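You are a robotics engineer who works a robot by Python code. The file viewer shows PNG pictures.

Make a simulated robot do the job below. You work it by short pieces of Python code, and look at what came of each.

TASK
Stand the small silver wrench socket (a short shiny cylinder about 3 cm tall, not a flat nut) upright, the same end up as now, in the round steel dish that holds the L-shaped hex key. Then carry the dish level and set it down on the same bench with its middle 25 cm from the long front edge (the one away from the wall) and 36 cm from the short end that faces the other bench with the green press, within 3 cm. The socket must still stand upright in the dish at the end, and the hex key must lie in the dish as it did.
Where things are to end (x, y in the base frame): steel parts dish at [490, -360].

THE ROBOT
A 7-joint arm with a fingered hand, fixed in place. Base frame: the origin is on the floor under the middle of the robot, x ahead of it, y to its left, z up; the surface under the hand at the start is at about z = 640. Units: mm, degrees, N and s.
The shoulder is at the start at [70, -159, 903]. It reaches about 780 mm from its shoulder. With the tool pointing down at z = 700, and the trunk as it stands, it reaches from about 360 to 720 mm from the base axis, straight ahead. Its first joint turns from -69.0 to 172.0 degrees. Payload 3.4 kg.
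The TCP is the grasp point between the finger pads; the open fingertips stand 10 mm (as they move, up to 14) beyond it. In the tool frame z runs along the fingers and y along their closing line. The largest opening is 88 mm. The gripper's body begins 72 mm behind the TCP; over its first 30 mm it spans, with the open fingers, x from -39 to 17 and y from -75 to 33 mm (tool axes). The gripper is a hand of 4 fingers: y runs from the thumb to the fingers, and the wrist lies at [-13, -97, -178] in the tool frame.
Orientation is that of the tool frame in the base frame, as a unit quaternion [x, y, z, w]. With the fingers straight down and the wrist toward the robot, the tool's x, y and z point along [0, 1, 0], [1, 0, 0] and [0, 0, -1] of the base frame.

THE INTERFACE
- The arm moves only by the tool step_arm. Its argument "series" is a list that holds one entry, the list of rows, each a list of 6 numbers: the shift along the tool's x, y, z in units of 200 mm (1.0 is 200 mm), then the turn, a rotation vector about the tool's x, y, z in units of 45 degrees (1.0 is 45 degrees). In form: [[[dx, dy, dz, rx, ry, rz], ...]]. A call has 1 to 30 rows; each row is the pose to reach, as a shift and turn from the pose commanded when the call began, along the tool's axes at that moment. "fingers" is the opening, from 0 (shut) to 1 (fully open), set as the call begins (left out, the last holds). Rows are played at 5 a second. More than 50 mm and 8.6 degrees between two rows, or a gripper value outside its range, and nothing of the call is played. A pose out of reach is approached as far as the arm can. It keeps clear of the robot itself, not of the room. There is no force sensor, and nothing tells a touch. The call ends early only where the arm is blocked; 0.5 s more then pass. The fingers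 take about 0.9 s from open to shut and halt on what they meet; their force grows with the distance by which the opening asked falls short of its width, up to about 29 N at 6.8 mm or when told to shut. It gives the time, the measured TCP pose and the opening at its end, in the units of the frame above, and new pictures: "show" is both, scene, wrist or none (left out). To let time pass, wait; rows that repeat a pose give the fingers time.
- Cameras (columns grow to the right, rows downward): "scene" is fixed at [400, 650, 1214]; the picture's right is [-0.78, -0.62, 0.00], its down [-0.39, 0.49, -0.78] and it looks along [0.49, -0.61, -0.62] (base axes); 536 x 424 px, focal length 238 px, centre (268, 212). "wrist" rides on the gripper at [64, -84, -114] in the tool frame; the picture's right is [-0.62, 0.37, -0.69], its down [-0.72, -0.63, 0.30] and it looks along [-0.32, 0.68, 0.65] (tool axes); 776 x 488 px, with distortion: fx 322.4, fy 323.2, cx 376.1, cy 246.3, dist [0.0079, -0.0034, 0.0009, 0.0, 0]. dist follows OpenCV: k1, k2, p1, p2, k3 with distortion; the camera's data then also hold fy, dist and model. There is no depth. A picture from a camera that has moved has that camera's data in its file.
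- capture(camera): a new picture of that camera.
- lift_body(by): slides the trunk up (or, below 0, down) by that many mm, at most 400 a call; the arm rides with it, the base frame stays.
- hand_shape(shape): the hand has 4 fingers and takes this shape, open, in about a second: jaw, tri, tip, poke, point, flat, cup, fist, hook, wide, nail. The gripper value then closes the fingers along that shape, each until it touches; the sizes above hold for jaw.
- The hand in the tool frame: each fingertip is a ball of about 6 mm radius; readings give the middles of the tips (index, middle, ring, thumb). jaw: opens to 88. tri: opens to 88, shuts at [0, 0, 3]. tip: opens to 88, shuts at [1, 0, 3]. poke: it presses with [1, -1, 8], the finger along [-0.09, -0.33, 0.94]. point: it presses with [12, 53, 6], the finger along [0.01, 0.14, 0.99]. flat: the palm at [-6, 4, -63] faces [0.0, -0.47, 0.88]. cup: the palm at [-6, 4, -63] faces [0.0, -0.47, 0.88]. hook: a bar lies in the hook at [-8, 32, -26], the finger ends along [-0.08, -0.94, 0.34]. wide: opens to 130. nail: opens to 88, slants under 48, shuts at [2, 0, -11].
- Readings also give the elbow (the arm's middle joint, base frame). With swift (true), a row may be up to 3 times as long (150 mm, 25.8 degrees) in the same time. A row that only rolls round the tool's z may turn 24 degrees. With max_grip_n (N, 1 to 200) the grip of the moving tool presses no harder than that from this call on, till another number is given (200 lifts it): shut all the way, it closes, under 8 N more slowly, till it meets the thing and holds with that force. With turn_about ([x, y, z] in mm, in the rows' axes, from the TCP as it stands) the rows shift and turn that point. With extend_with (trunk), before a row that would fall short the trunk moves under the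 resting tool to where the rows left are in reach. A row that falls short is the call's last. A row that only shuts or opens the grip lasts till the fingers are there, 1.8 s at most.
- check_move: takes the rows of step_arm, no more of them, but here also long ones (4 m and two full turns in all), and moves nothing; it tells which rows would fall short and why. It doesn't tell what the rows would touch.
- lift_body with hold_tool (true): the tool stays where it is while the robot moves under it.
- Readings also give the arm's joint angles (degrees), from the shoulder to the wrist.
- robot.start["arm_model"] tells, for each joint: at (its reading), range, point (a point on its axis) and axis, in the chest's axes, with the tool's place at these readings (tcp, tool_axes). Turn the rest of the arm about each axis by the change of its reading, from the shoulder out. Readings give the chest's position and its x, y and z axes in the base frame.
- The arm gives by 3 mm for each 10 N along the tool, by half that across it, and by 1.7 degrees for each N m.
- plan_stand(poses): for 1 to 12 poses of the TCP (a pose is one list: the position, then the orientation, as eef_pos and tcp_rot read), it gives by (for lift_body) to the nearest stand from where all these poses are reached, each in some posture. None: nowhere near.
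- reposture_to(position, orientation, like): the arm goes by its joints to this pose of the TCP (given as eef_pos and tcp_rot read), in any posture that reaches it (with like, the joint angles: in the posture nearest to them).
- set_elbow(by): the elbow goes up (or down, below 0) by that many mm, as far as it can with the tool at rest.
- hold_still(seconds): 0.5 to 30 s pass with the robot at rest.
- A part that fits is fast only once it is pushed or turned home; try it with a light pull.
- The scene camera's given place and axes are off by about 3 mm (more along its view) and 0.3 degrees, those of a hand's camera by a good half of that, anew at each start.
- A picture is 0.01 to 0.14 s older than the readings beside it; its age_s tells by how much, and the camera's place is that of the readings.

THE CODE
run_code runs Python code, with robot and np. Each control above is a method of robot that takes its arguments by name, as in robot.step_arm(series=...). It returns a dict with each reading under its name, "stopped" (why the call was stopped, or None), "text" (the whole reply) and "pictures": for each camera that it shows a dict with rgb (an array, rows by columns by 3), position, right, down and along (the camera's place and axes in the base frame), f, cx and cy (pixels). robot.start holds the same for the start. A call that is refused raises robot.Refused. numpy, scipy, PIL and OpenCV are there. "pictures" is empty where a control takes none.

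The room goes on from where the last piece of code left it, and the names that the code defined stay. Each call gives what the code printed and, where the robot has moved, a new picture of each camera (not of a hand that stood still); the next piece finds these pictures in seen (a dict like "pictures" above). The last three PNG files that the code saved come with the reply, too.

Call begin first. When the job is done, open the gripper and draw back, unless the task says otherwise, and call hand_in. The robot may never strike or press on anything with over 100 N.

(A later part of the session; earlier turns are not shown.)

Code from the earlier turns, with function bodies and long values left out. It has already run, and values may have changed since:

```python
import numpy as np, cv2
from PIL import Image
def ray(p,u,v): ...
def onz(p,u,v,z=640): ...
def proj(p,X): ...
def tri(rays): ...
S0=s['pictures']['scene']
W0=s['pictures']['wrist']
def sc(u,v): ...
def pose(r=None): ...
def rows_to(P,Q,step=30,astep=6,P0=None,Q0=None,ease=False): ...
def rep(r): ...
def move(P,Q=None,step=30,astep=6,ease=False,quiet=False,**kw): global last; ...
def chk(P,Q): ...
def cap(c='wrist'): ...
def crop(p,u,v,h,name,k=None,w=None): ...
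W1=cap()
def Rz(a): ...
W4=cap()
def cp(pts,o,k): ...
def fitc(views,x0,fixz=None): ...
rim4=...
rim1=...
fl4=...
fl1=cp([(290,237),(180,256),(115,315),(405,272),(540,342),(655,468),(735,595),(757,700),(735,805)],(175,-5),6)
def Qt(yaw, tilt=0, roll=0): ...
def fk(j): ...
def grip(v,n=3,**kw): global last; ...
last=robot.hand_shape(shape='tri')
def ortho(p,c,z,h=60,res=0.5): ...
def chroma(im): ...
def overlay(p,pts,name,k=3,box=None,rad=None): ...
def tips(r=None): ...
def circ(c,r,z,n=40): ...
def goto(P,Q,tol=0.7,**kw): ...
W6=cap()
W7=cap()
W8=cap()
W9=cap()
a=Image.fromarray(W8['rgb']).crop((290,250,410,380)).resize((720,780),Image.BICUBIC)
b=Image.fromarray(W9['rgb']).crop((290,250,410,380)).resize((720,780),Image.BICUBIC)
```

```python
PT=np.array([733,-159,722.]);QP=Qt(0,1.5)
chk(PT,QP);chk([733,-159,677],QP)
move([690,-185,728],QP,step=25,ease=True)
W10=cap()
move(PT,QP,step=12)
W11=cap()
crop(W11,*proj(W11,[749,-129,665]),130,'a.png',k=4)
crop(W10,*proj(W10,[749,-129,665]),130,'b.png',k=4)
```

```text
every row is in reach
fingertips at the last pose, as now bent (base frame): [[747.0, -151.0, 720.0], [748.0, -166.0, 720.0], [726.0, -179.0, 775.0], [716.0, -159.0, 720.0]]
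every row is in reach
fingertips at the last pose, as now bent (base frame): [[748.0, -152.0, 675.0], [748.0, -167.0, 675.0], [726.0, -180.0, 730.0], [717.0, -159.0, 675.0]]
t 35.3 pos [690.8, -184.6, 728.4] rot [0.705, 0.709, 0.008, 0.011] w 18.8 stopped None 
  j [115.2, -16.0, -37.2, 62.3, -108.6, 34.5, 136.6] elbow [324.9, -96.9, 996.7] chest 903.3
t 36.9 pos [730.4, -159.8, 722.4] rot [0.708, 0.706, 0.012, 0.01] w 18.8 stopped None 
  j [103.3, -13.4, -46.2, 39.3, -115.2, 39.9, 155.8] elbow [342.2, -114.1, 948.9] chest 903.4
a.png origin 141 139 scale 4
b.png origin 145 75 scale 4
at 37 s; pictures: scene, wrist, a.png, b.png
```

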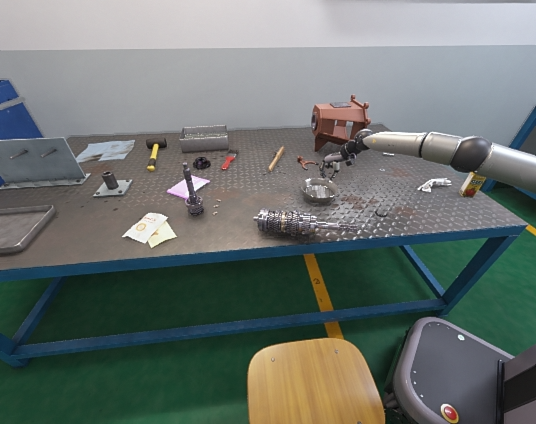

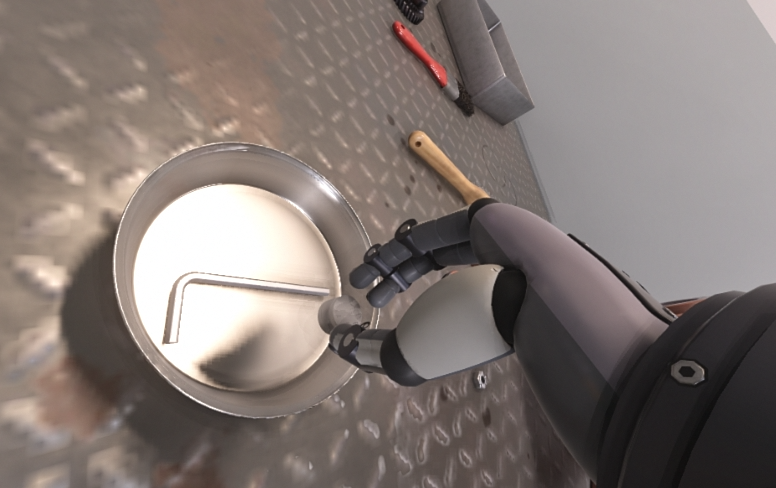

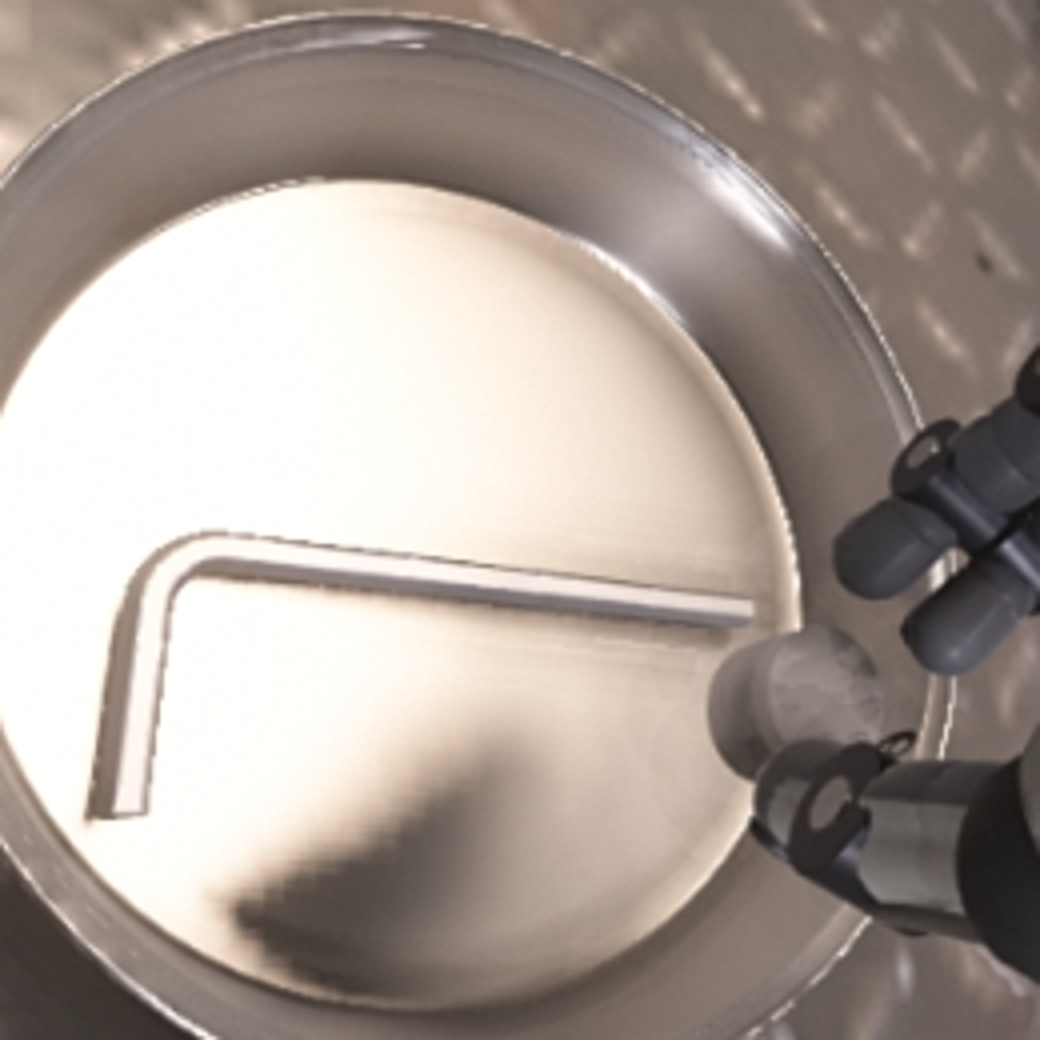

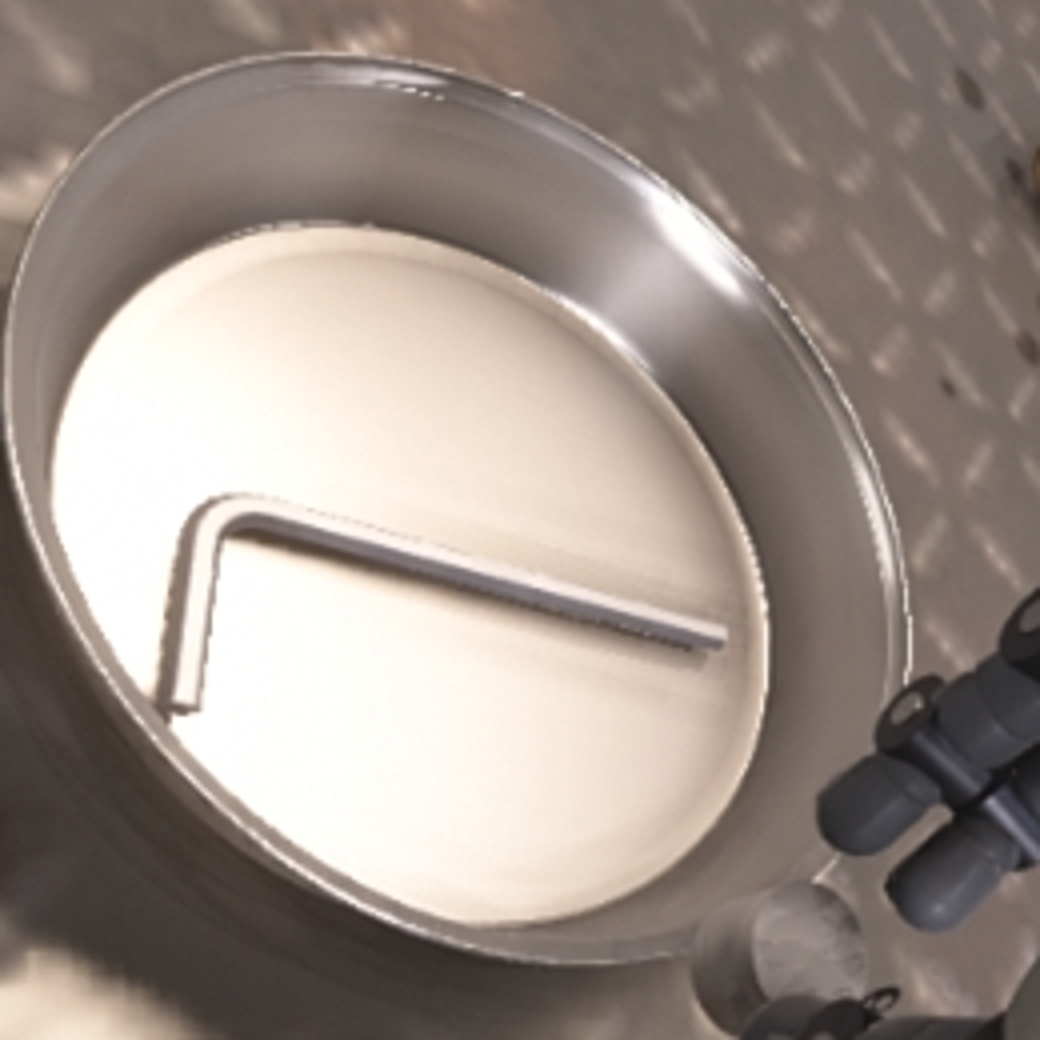

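```python
rim10=cp([(330,50),(180,80),(60,185),(3,380),(45,570),(160,745),(300,870),(430,935),(580,965),(913,640),(880,450),(780,290),(650,170),(500,88)],(145,75),4)
fl10=cp([(330,223),(200,250),(100,335),(52,460),(480,925),(600,900),(720,800),(768,650),(740,510),(660,385),(540,285),(440,238)],(145,75),4)
rim11=cp([(360,12),(200,48),(50,135),(600,68),(760,185),(880,360),(956,700),(830,975),(100,975),(20,875)],(141,139),4)
fl11=cp([(330,179),(180,220),(60,320),(480,203),(600,256),(720,370),(785,520),(700,880),(560,985),(420,1010),(250,980),(100,880),(20,770)],(141,139),4)
print('rim',fitc([(W4,rim4),(W1,rim1),(W10,rim10),(W11,rim11)],[750,-143,70,675]))
print('floor',fitc([(W4,fl4),(W1,fl1),(W10,fl10),(W11,fl11)],[750,-143,55,645]))
print('rim',fitc([(W10,rim10),(W11,rim11)],[750,-143,70,675]))
print('floor',fitc([(W10,fl10),(W11,fl11)],[750,-143,55,645]))
k10=cp([(187,706),(225,510),(726,634)],(145,75),4);k11=cp([(130,812),(178,558),(752,608)],(141,139),4)
k4=cp([(116,443),(207,320),(624,562)],(145,102),4)
K=[]
for a,b,c in zip(k4,k10,k11):
    X,e=tri([ray(W4,*a),ray(W10,*b),ray(W11,*c)]);K.append(X);print(X,np.array(e))
Image.fromarray(cv2.resize(ortho(W11,(749,-129),654,90,0.25),None,fx=1.4,fy=1.4)).save('a.png')
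print(last['fingertips'])
```

```text
rim (array([ 745.4, -129.9,   73.7,  684.9]), np.float64(1.2663418192168203))
floor (array([ 745.9, -129.4,   62. ,  655.7]), np.float64(1.0268737606924956))
rim (array([ 741.9, -129.5,   71.8,  688.1]), np.float64(1.0018748020930213))
floor (array([ 744.9, -129.2,   61.5,  656.1]), np.float64(0.5618261219750109))
[ 690.4 -117.6  659.9] [1.3 1.2 0.2]
[ 715.1 -100.5  660.1] [0.5 0.7 0.4]
[ 771.1 -169.9  659.9] [0.5 0.4 0.1]
[[7.6, 14.3, 2.4], [-8.1, 15.0, 2.9], [-21.5, -4.2, -54.5], [-1.1, -16.0, 1.8]]
at 37 s; pictures: a.png
```

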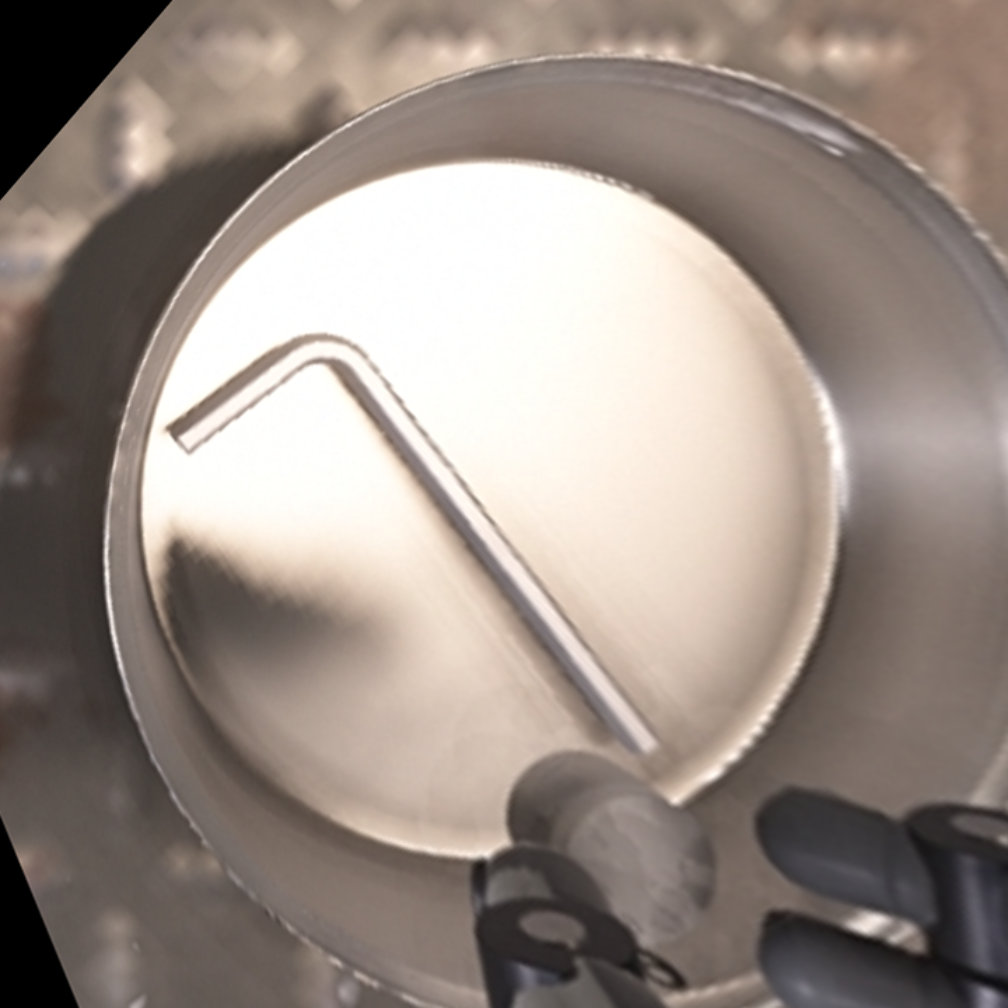

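```python
def shift(d,n=2,rv=(0,0,0),quiet=True,**kw):
    global last
    p,q=pose();dt=q.inv().apply(np.array(d,float));rt=q.inv().apply(np.array(rv,float))
    rows=[[float(x) for x in list(dt*t/200)+list(rt*t/45)] for t in np.arange(1,n+1)/n]
    last=robot.step_arm(series=[rows],**kw)
    if not quiet: rep(last)
    if last['stopped']: print(last['text'])
    return last
move([733,-158,685],QP,step=7)
D=[cap()];Z=[last['eef_pos']]
for i in range(3):
    shift([0,0,-2]);D.append(cap());Z.append(last['eef_pos']);print(last['eef_pos'],last['gripper_width'])
Image.fromarray(np.hstack([Image.fromarray(d['rgb']).crop((295,260,385,370)).resize((450,550),Image.BICUBIC) for d in D])).save('a.png')
```

```text
t 38.5 pos [733.2, -157.2, 684.6] rot [0.709, 0.705, 0.008, 0.009] w 19.2 stopped None 
  j [97.9, -12.3, -47.2, 35.1, -115.2, 37.8, 157.5] elbow [344.6, -116.7, 919.4] chest 903.3
[735.3, -156.6, 683.0] 19.5
[734.1, -157.5, 681.8] 19.6
[734.8, -158.5, 678.7] 19.6
at 41 s; pictures: scene, wrist, a.png
```

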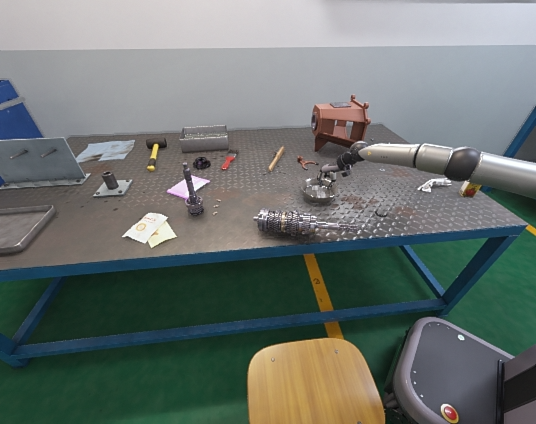

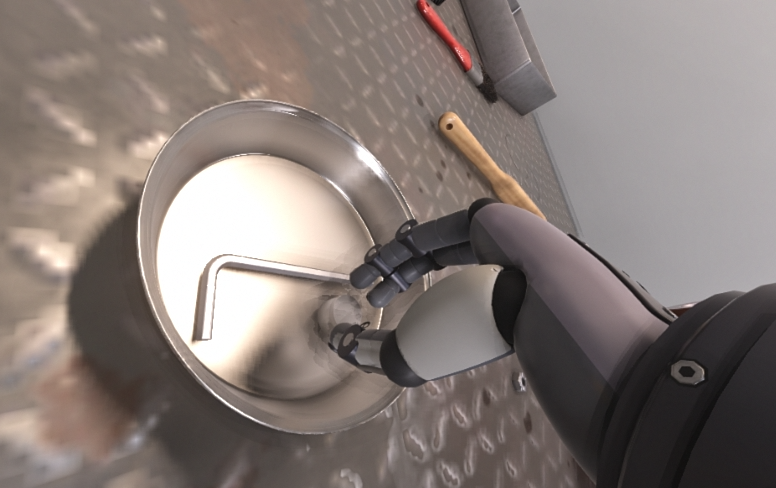

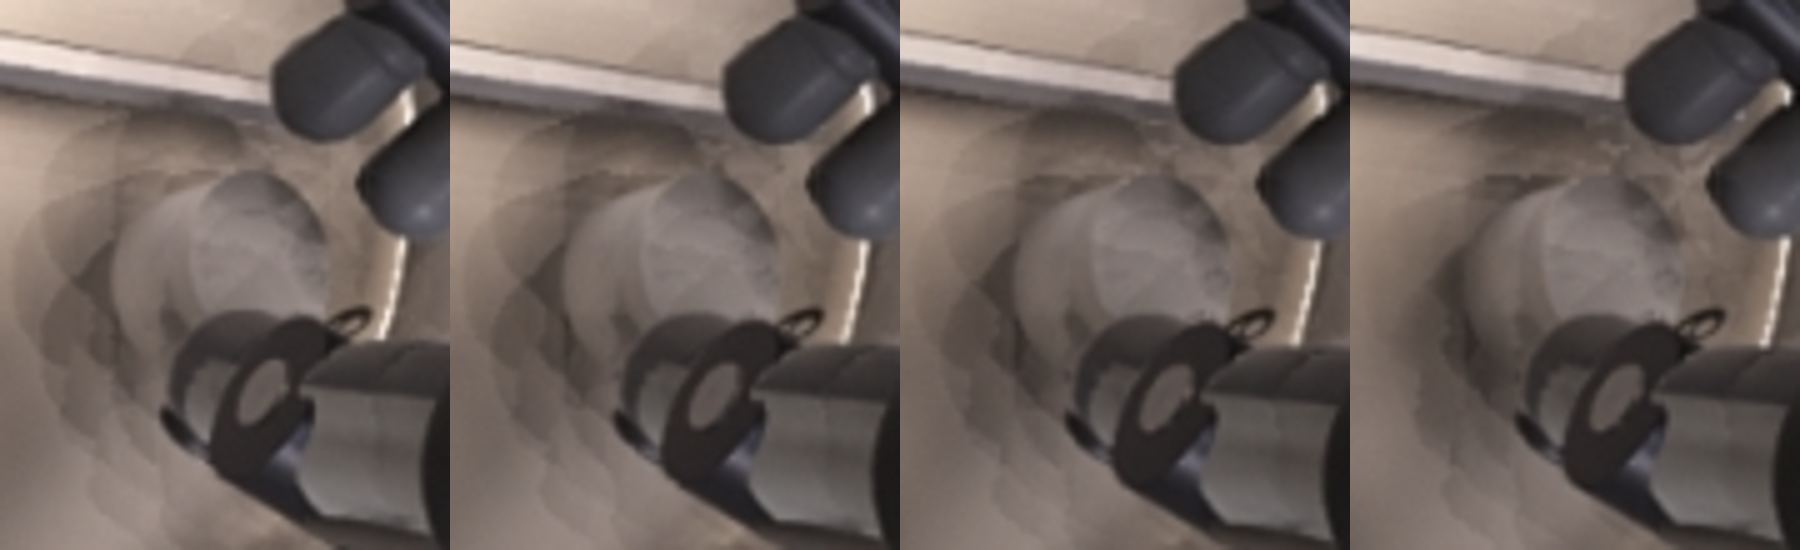

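```python
D=D[-1:]
for i in range(2):
    shift([0,0,-1.3]);D.append(cap());print(last['eef_pos'],last['tcp_rot'],last['gripper_width'],last['fingertips'])
Image.fromarray(np.hstack([Image.fromarray(d['rgb']).crop((295,260,385,370)).resize((540,660),Image.BICUBIC) for d in D])).save('a.png')
def tm(a,b,box,m=8):
    x0,y0,x1,y1=box
    A=cv2.resize(cv2.cvtColor(a['rgb'],cv2.COLOR_RGB2GRAY),None,fx=4,fy=4,interpolation=cv2.INTER_CUBIC);B=cv2.resize(cv2.cvtColor(b['rgb'],cv2.COLOR_RGB2GRAY),None,fx=4,fy=4,interpolation=cv2.INTER_CUBIC)
    r=cv2.matchTemplate(B[4*(y0-m):4*(y1+m),4*(x0-m):4*(x1+m)],A[4*y0:4*y1,4*x0:4*x1],cv2.TM_CCOEFF_NORMED)
    _,mx,_,l=cv2.minMaxLoc(r);return (l[0]/4-m,l[1]/4-m,round(mx,2))
for a,b in zip(D,D[1:]): print('key',tm(a,b,(195,245,250,290)),'mark',tm(a,b,(362,318,372,328),3))
```

```text
[735.0, -158.5, 678.4] [0.709, 0.705, 0.008, 0.009] 19.7 [[6.8, 14.7, 3.1], [-8.1, 15.0, 2.9], [-21.5, -4.2, -54.5], [0.4, -15.5, 1.9]]
[735.2, -156.0, 677.1] [0.709, 0.705, 0.008, 0.009] 19.9 [[6.8, 14.7, 3.1], [-8.1, 15.0, 2.9], [-21.5, -4.2, -54.5], [0.4, -15.5, 1.9]]
key (-0.25, 0.0, 1.0) mark (0.5, 0.0, 0.99)
key (0.75, 0.0, 1.0) mark (0.5, 0.0, 0.99)
at 42 s; pictures: scene, wrist, a.png
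```

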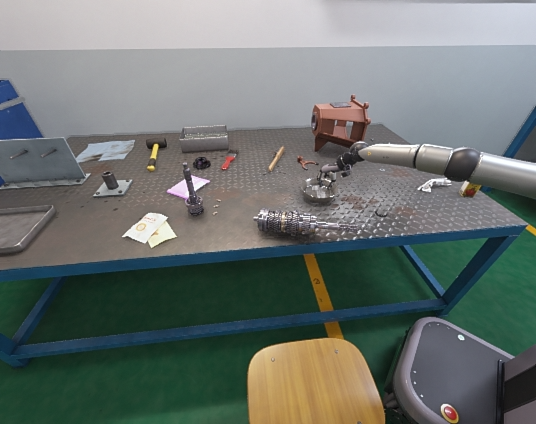

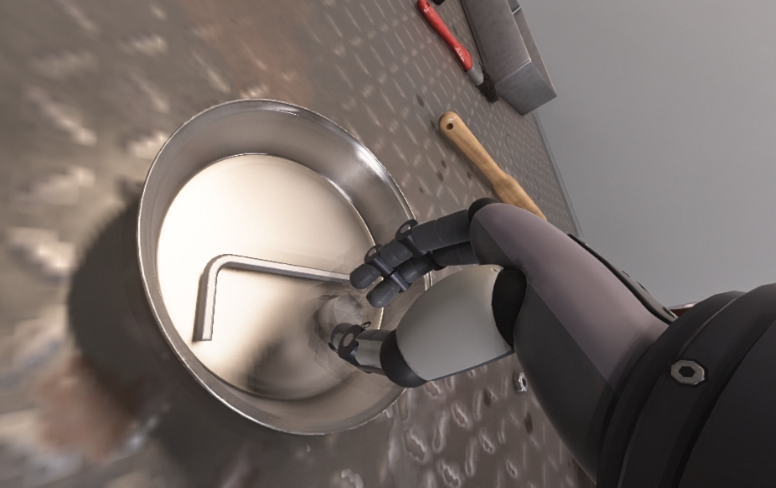

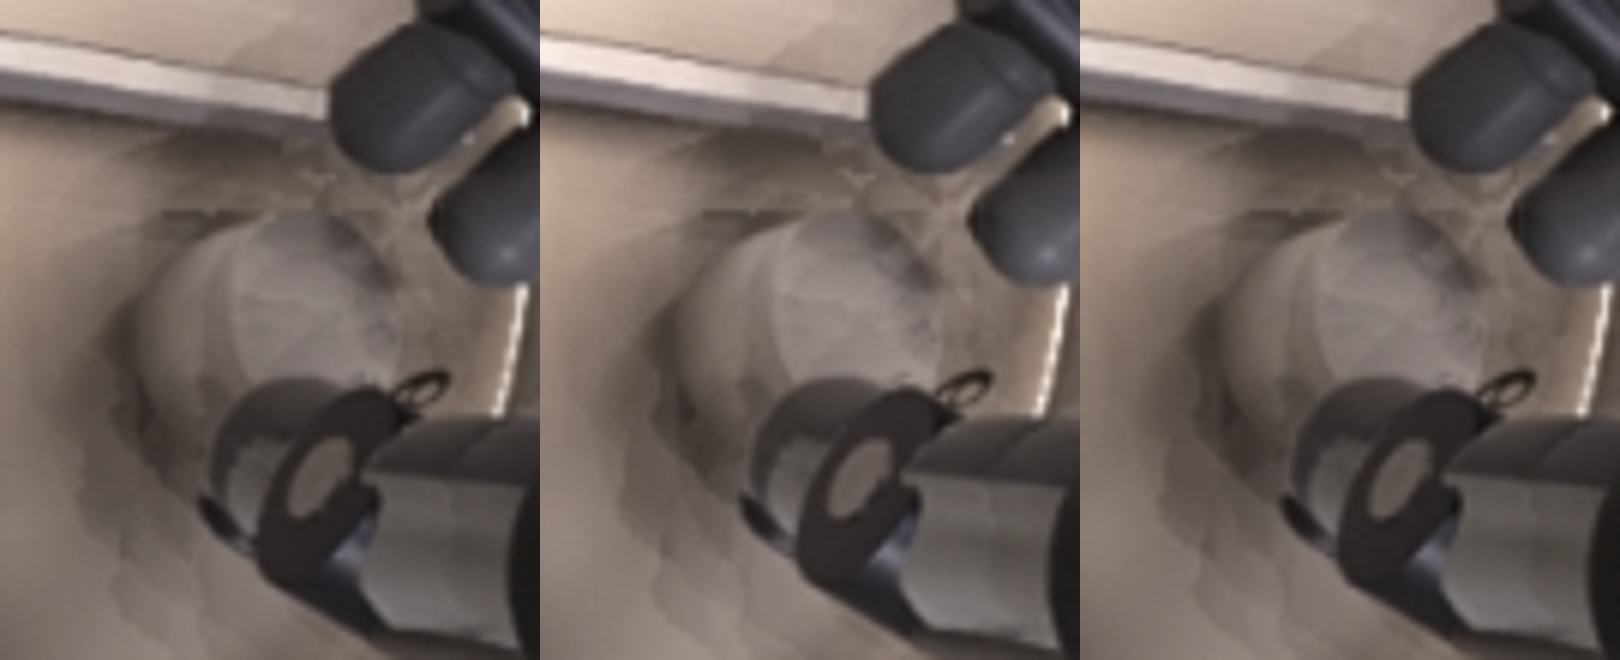

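```python
shift([0,0,1.0])
grip(0.27,n=3)
grip(0.37,n=3)
Wr=cap()
shift([-1,0,55],n=8,quiet=False)
W12=cap()
crop(W12,*proj(W12,[740,-140,660]),130,'a.png',k=4)
crop(Wr,340,310,60,'b.png',k=6)
```

```text
grip 0.27 w 23.3 [[7.6, 17.2, 3.3], [-8.3, 17.1, 2.7], [-21.5, -4.2, -54.5], [-0.1, -18.0, 1.8]] [736.2, -156.5, 675.4] None
grip 0.37 w 33.2 [[6.9, 21.9, 3.2], [-7.9, 22.3, 3.8], [-20.7, -5.9, -47.5], [-0.3, -23.3, 2.8]] [736.3, -156.4, 675.9] None
t 46.3 pos [736.1, -158.3, 731.7] rot [0.709, 0.705, 0.008, 0.009] w 33.2 stopped None 
  j [102.2, -12.9, -49.3, 35.4, -115.4, 42.7, 159.0] elbow [343.2, -118.7, 942.3] chest 903.3
a.png origin 136 176 scale 4
b.png origin 280 250 scale 6
at 46 s; pictures: scene, wrist, a.png, b.png
```

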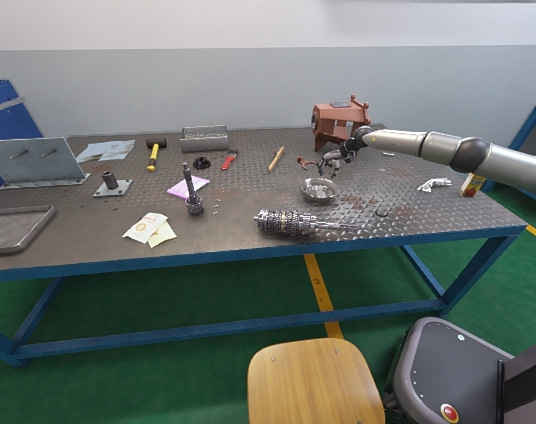

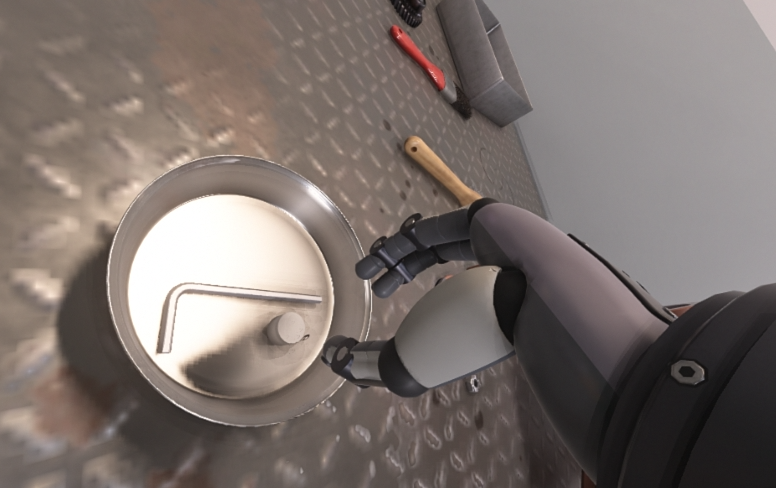

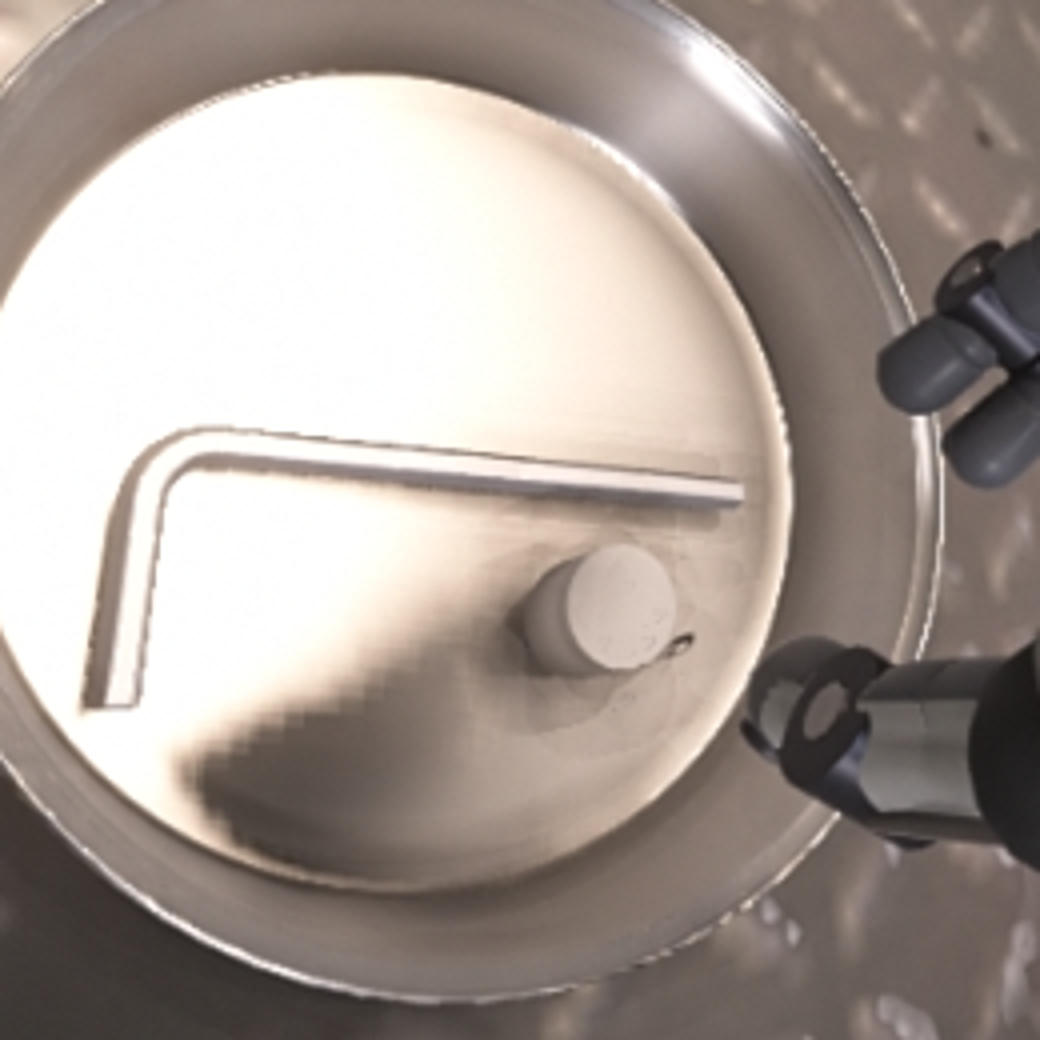

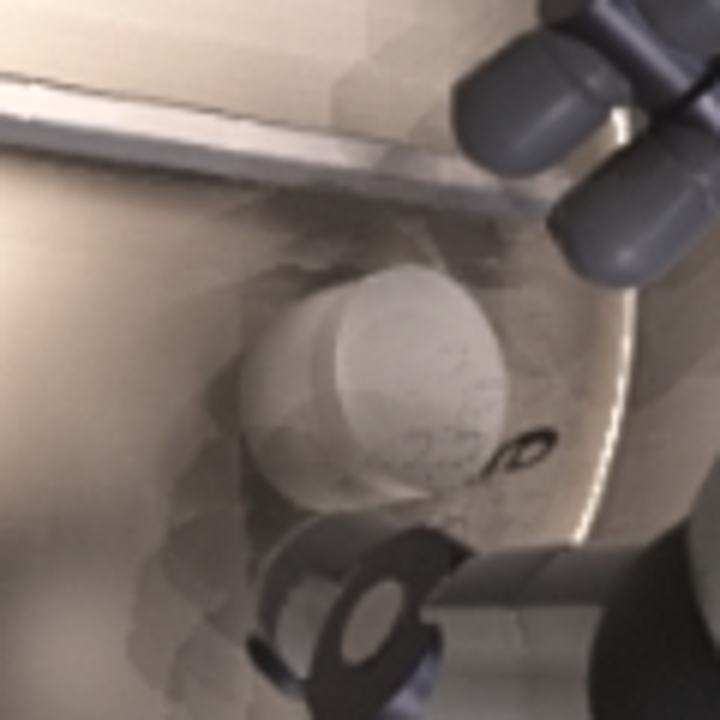

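```python
move([640,-185,765],Qt(15,25),step=25)
W13=cap()
last=robot.hand_shape(shape='jaw')
J={}
for v in (0.3,0.06):
    grip(v,n=4,max_grip_n=200);J[v]=(cap(),last)
crop(J[0.06][0],400,300,100,'a.png',k=5)
crop(J[0.3][0],400,300,100,'b.png',k=5)
Sb=cap('scene');crop(Sb,*proj(Sb,pose()[0]+[-40,0,30]),40,'c.png',k=12,w=55)
```

```text
t 47.8 pos [640.3, -186.8, 765.0] rot [0.591, 0.778, 0.172, 0.129] w 33.1 stopped None 
  j [135.3, -2.4, -17.1, 95.9, -54.0, 37.3, 48.0] elbow [287.1, -156.4, 1080.0] chest 902.6
grip 0.3 w 28.2 [[4.9, 17.3, 2.9], [-9.4, 19.3, 2.2], [-23.1, 19.9, 0.0], [-0.5, -18.3, 2.1]] [640.1, -187.0, 765.0] None
grip 0.06 w 5.8 [[4.2, 8.4, 2.8], [-8.9, 7.4, 2.1], [-23.4, 8.9, 0.0], [0.1, -8.9, 1.6]] [640.1, -187.0, 765.0] None
a.png origin 300 200 scale 5
b.png origin 300 200 scale 5
c.png origin 313 129 scale 12
at 53 s; pictures: scene, wrist, a.png, b.png, c.png
```

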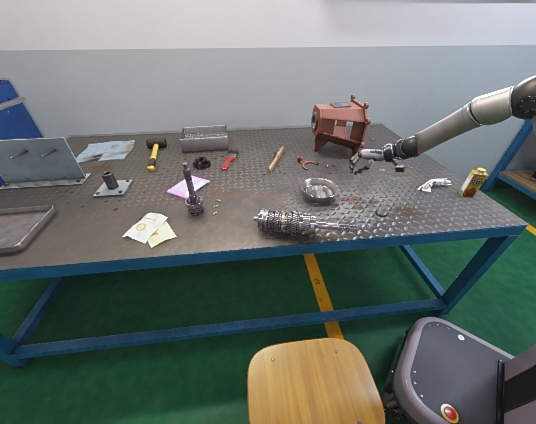

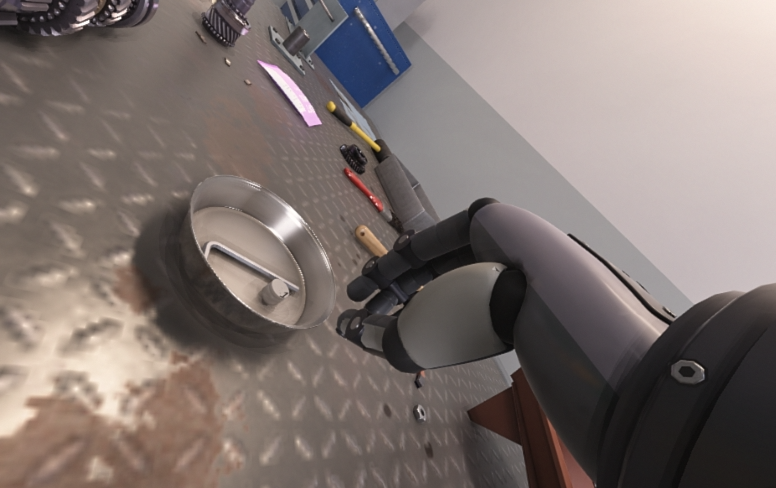

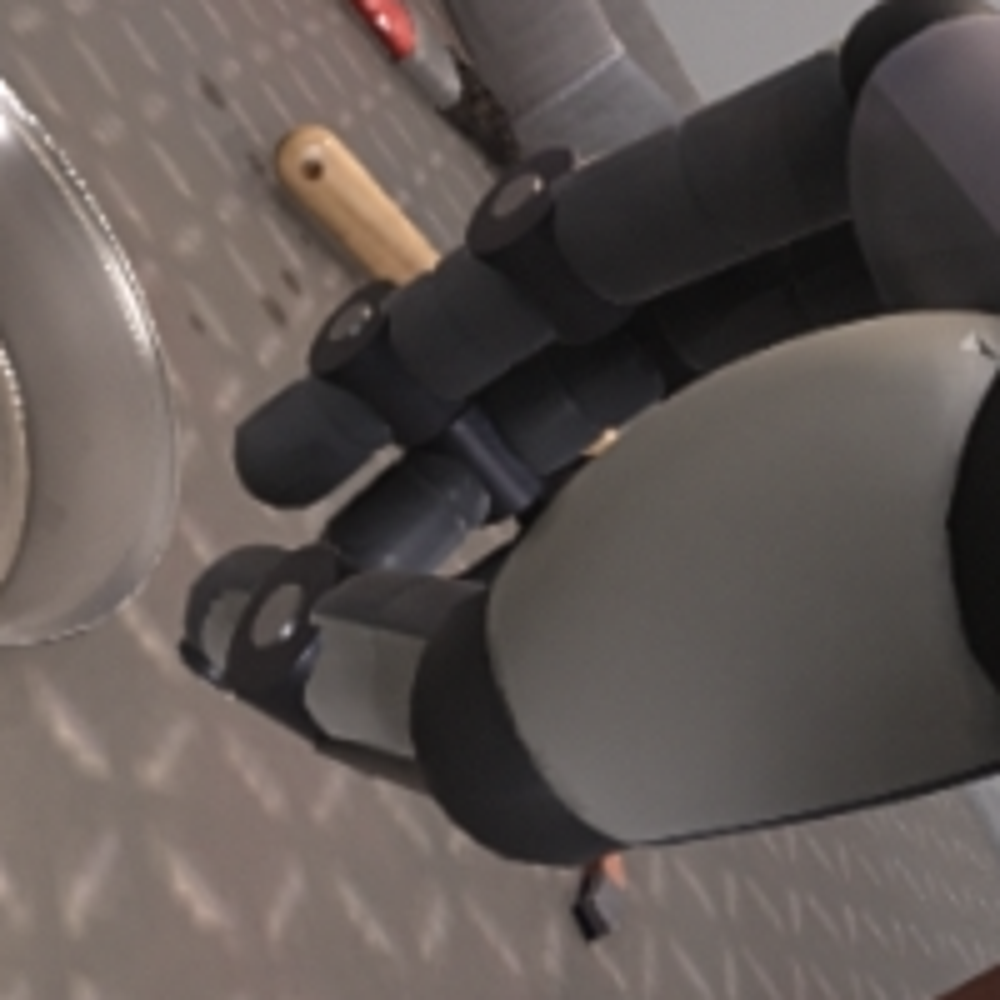

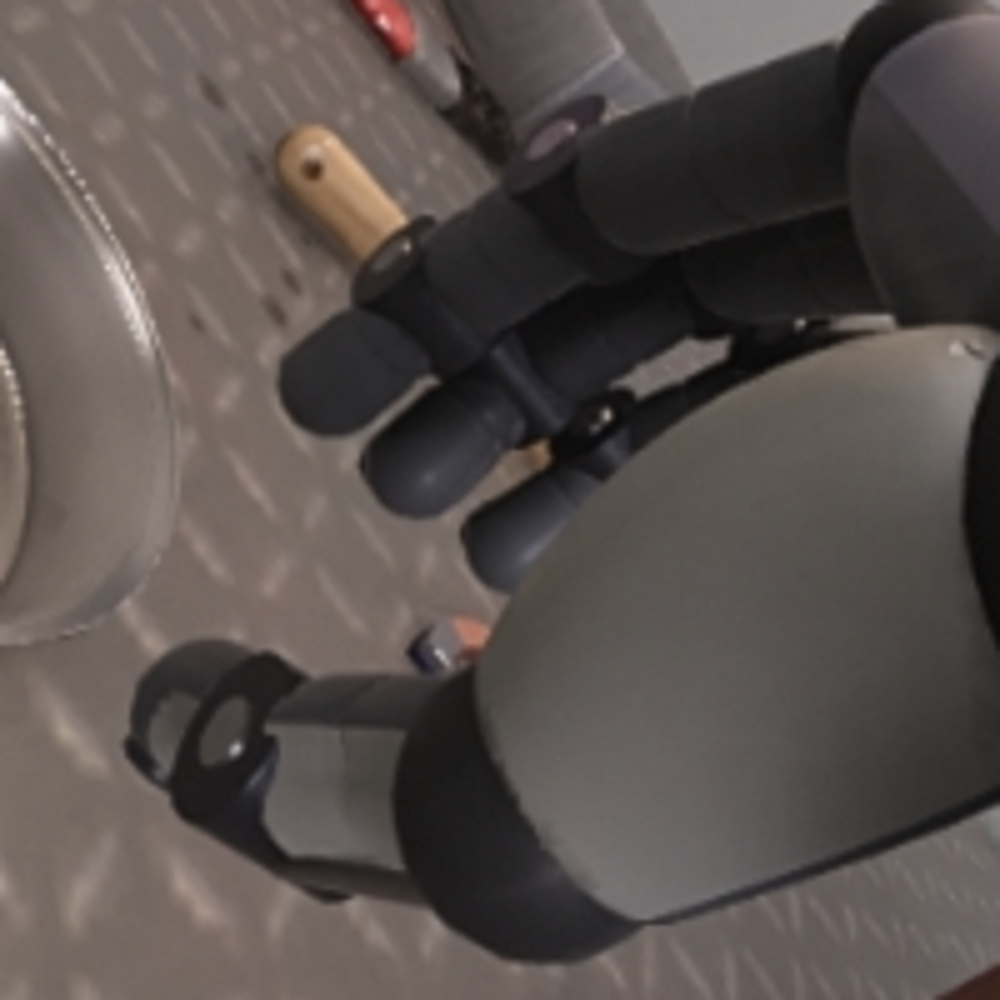

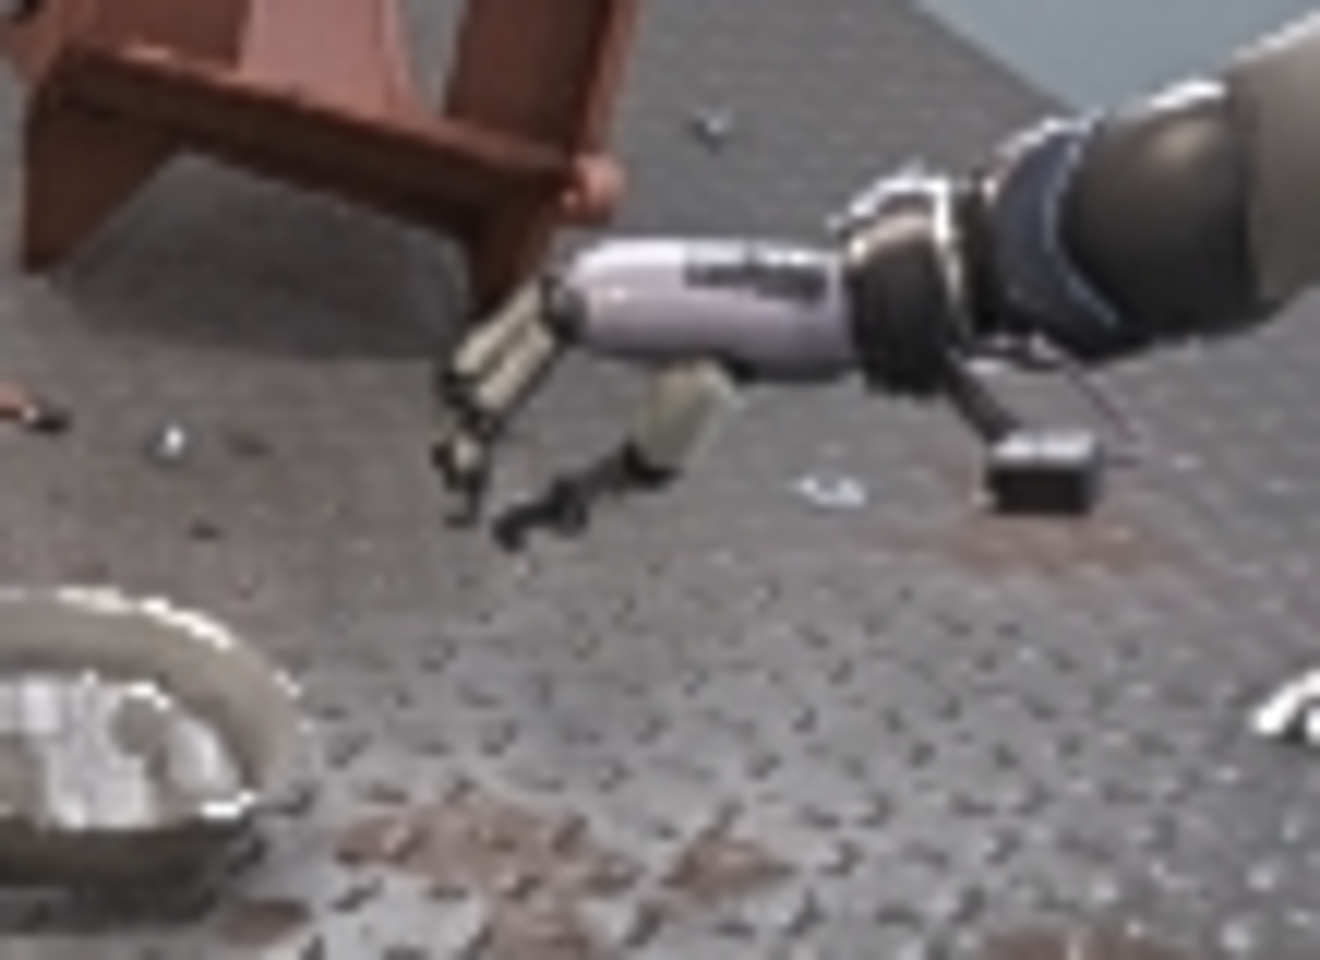

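```python
def tray(p,r,u,v):
    o,d=ray(p,u,v);P,Q=pose(r);return Q.inv().apply(o-P),Q.inv().apply(d)
def onx(p,r,u,v,x):
    o,d=tray(p,r,u,v);return o+d*(x-o[0])/d[0]
p,r=J[0.06]
for n,uv,xs in (('itip',(290,450),(4.5,)),('iDIP',(353,320),(11,12,13,14)),('iPIP',(518,195),(13,14,15,16)),('ttip',(245,605),(0,)),('tIP',(280,615),(7,8,9)),('tMCP',(500,740),(0,2,4))):
    print(n,[onx(p,r,*cp([uv],(300,200),5)[0],x) for x in xs])
p,r=J[0.3]
for n,uv,xs in (('itip',(335,380),(4.9,)),('iDIP',(390,255),(12,13)),('iPIP',(553,138),(14,15)),('ttip',(195,705),(0,)),('tIP',(225,730),(7,8,9)),('tMCP',(500,830),(0,2,4))):
    print(n,[onx(p,r,*cp([uv],(300,200),5)[0],x) for x in xs])
rim12=cp([(40,30),(700,15),(810,130),(905,300),(943,470),(925,640),(820,825),(700,940),(560,990),(440,1002),(250,965),(100,880),(10,790)],(136,176),4)
crop(W13,262,255,90,'a.png',k=6)
```

```text
itip [array([ 4.5,  6. , -1.3])]
iDIP [array([ 11. ,  13.4, -11.8]), array([ 12. ,  11.5, -13.7]), array([ 13. ,   9.7, -15.7]), array([ 14. ,   7.9, -17.6])]
iPIP [array([ 13. ,  19.8, -31. ]), array([ 14. ,  17.8, -32.6]), array([ 15. ,  15.8, -34.3]), array([ 16. ,  13.7, -35.9])]
ttip [array([ 0. , -8.7,  0.1])]
tIP [array([  7. , -18.9, -18. ]), array([  8. , -20. , -19.7]), array([  9. , -21.2, -21.4])]
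tMCP [array([  0. , -27.6, -38.9]), array([  2. , -29.3, -41.3]), array([  4. , -31.1, -43.6])]
itip [array([ 4.9, 14.3, -3.2])]
iDIP [array([ 12. ,  20.5, -13.9]), array([ 13. ,  18.5, -15.8])]
iPIP [array([ 14. ,  25.3, -33.7]), array([ 15. ,  23.1, -35.3])]
ttip [array([  0. , -19.7,  -0.8])]
tIP [array([  7. , -29.6, -18.8]), array([  8. , -30.5, -20.5]), array([  9. , -31.5, -22.2])]
tMCP [array([  0. , -34.6, -42.1]), array([  2. , -36.1, -44.3]), array([  4. , -37.6, -46.6])]
a.png origin 172 165 scale 6
at 53 s; pictures: a.png
```

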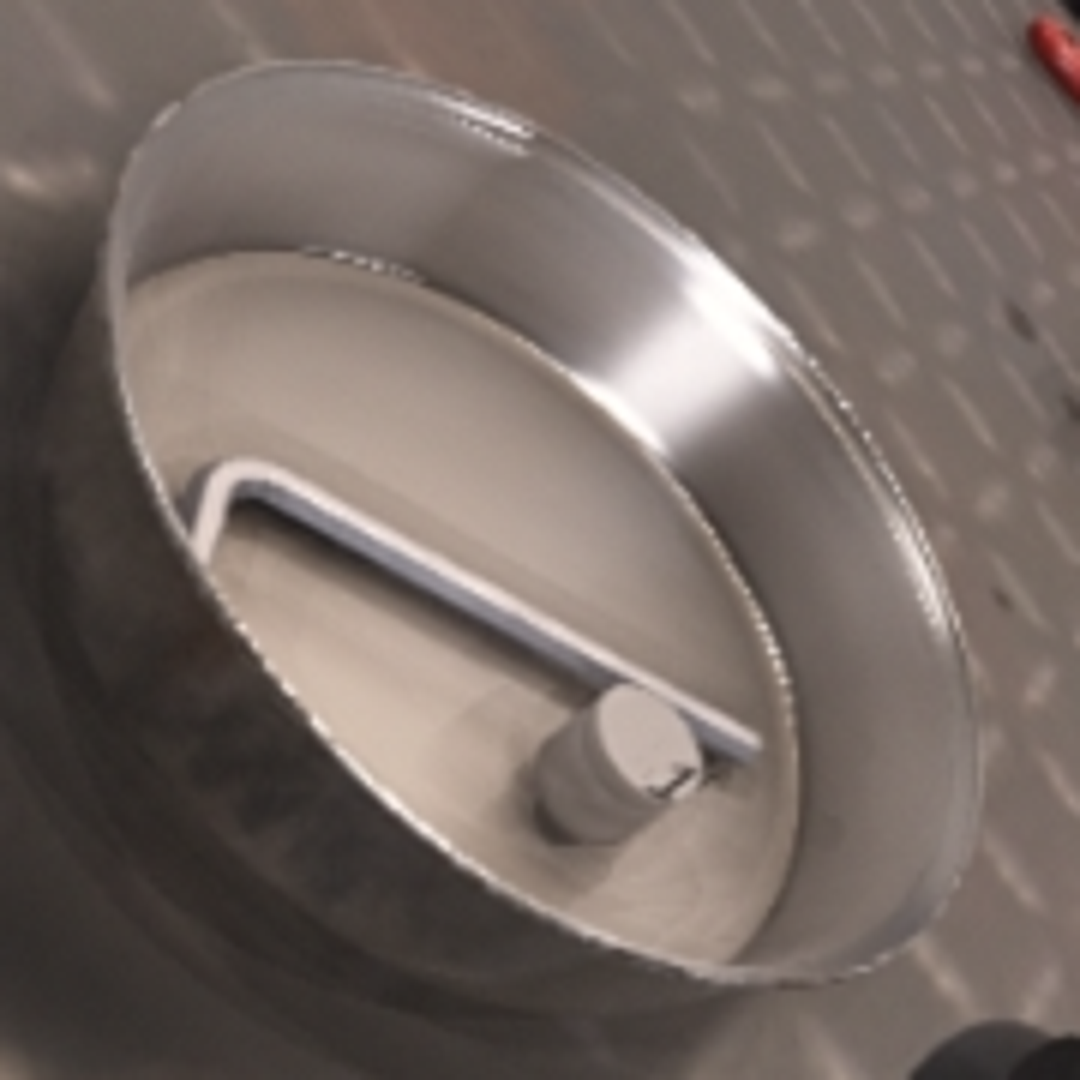

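```python
rim13=cp([(310,60),(200,88),(130,165),(104,270),(118,390),(165,515),(245,635),(330,745),(450,850),(600,940),(760,982),(870,968),(950,900),(984,760),(950,600),(850,405),(700,240),(520,120),(410,74)],(172,165),6)
V=[(W4,rim4),(W1,rim1),(W10,rim10),(W11,rim11),(W12,rim12),(W13,rim13)]
print(fitc(V,[750,-143,70,675]))
for z in (682,684):
  for v in V: print(z,fitc([v],[750,-143,70,675],fixz=z))
print('socket',tri([ray(W13,*cp([(648,740)],(172,165),6)[0]),ray(W12,*cp([(621,606)],(136,176),4)[0]),ray(Wr,*cp([(421,378)],(280,250),6)[0])]))
print('shaft end',onz(S0,*sc(640,735),665),'carton top',onz(S0,*sc(1255,450),760),tri([ray(S0,*sc(1255,448)),ray(W0,288,479)]))
for c,yaw in (((747,-129),15),((490,-360),5),((490,-360),15)):
    Q=Qt(yaw,42);P=np.array([c[0],c[1],666])+Rz(yaw).apply([-68,5,0])
    print(P,'wrist',P+Q.apply([-13,-97,-178]),'cam',P+Q.apply([64,-84,-114]));chk(P,Q)
```

```text
(array([ 746.9, -129.3,   74.3,  683.2]), np.float64(1.3024772113194745))
682 (array([ 749.4, -129.7,   75.4]), np.float64(0.654099578640974))
682 (array([ 749. , -128. ,   74.9]), np.float64(0.5234618979912175))
682 (array([ 747.6, -130.3,   75.4]), np.float64(0.6047862649207771))
682 (array([ 746. , -130.4,   74.1]), np.float64(0.9696408017357552))
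682 (array([ 747.3, -126.8,   75.1]), np.float64(0.552644105968335))
682 (array([ 748.7, -129.4,   75.2]), np.float64(0.5456564961694687))
684 (array([ 747.9, -130.2,   74.6]), np.float64(0.6476520717051409))
684 (array([ 746.6, -128.7,   74.3]), np.float64(0.5193123783876327))
684 (array([ 745.8, -130.2,   74.4]), np.float64(0.5971741029960431))
684 (array([ 744.6, -130. ,   73.1]), np.float64(0.9567978772094542))
684 (array([ 746.1, -126.4,   74.2]), np.float64(0.5457746950799711))
684 (array([ 745.5, -129.8,   74.2]), np.float64(0.5384483522306455))
socket (array([ 735.6, -158.6,  668.9]), [0.7725193149342403, 1.3091864478489086, 1.1456956322685927])
shaft end [537.8 -17.6 665. ] carton top [ 266.  -526.4  760. ] (array([ 265.3, -513.9,  765.4]), [2.9580003661731884, 2.9580003661732017])
[ 680.  -141.8  666. ] wrist [ 498.7 -203.8  733.4] cam [ 529.5 -115.9  694.5]
every row is in reach
fingertips at the last pose, as now bent (base frame): [[685.0, -133.0, 669.0], [688.0, -147.0, 669.0], [690.0, -160.0, 672.0], [673.0, -141.0, 659.0]]
[ 421.8 -360.9  666. ] wrist [ 232.5 -390.6  733.4] cam [ 278.1 -309.3  694.5]
every row is in reach
fingertips at the last pose, as now bent (base frame): [[427.0, -353.0, 669.0], [428.0, -367.0, 669.0], [428.0, -381.0, 672.0], [414.0, -359.0, 658.0]]
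[ 423.  -372.8  666. ] wrist [ 241.7 -434.8  733.4] cam [ 272.5 -346.9  694.5]
every row is in reach
fingertips at the last pose, as now bent (base frame): [[427.0, -364.0, 669.0], [431.0, -377.0, 669.0], [433.0, -391.0, 672.0], [415.0, -372.0, 658.0]]
at 53 s; pictures: scene, wrist
```

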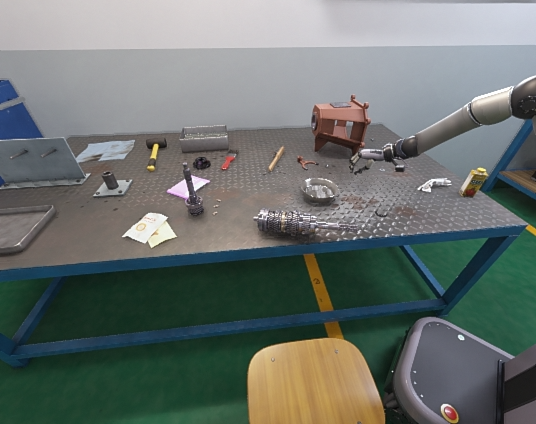

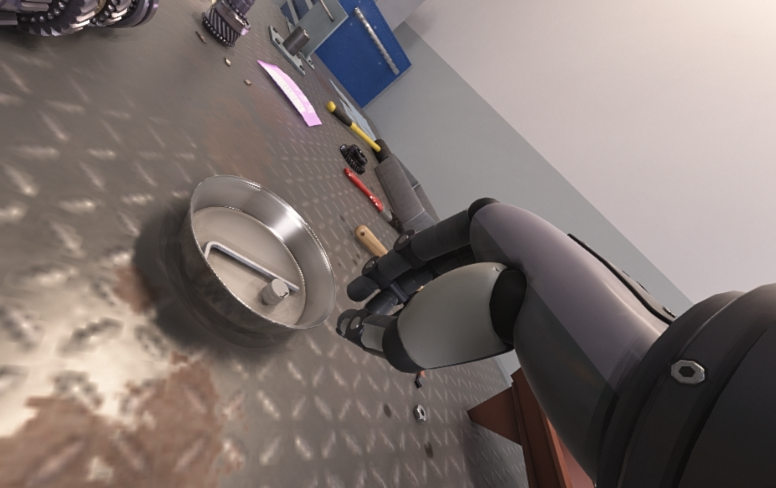

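```python
DC=np.array([747.5,-129.,0]);YAW=10;TILT=42
QG=Qt(YAW,TILT);er=Rz(YAW).apply([1,0,0]);et=Rz(YAW).apply([0,1,0]);ez=np.array([0,0,1.])
PG=DC-68.6*er+666.5*ez
up=-np.sin(np.radians(22))*er+np.cos(np.radians(22))*ez
last=robot.hand_shape(shape='tri')
grip(0.3,n=4)
print(PG);chk(PG+50*up,QG);chk(PG,QG)
goto(PG+50*up,QG,step=20,tol=1.2)
W14=cap()
def dishpts(c=DC): return circ(c,75,682.5,60)+circ(c,62.5,653.5,40)
overlay(W14,dishpts()+list(tips()),'a.png',k=4,box=(150,130,450,420))
Sb=cap('scene');crop(Sb,*proj(Sb,pose()[0]+[-60,0,0]),40,'c.png',k=12,w=60)
```

```text
grip 0.3 w 26.2 [[7.8, 19.1, 3.9], [-6.6, 19.0, 3.4], [-21.0, -5.9, -46.0], [0.3, -18.7, 1.8]] [640.1, -187.0, 765.0] None
[ 679.9 -140.9  666.5]
every row is in reach
fingertips at the last pose, as now bent (base frame): [[675.0, -132.0, 723.0], [677.0, -146.0, 723.0], [628.0, -169.0, 743.0], [647.0, -144.0, 699.0]]
every row is in reach
fingertips at the last pose, as now bent (base frame): [[693.0, -129.0, 677.0], [696.0, -143.0, 677.0], [647.0, -166.0, 697.0], [665.0, -141.0, 653.0]]
t 58.7 pos [659.6, -143.5, 712.8] rot [0.601, 0.714, 0.276, 0.23] w 26.4 stopped None 
  j [120.8, -10.2, -14.4, 96.7, -13.7, 57.6, 23.4] elbow [320.6, -117.3, 1021.1] chest 902.6
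c.png origin 298 153 scale 12
at 59 s; pictures: scene, wrist, a.png, c.png
```

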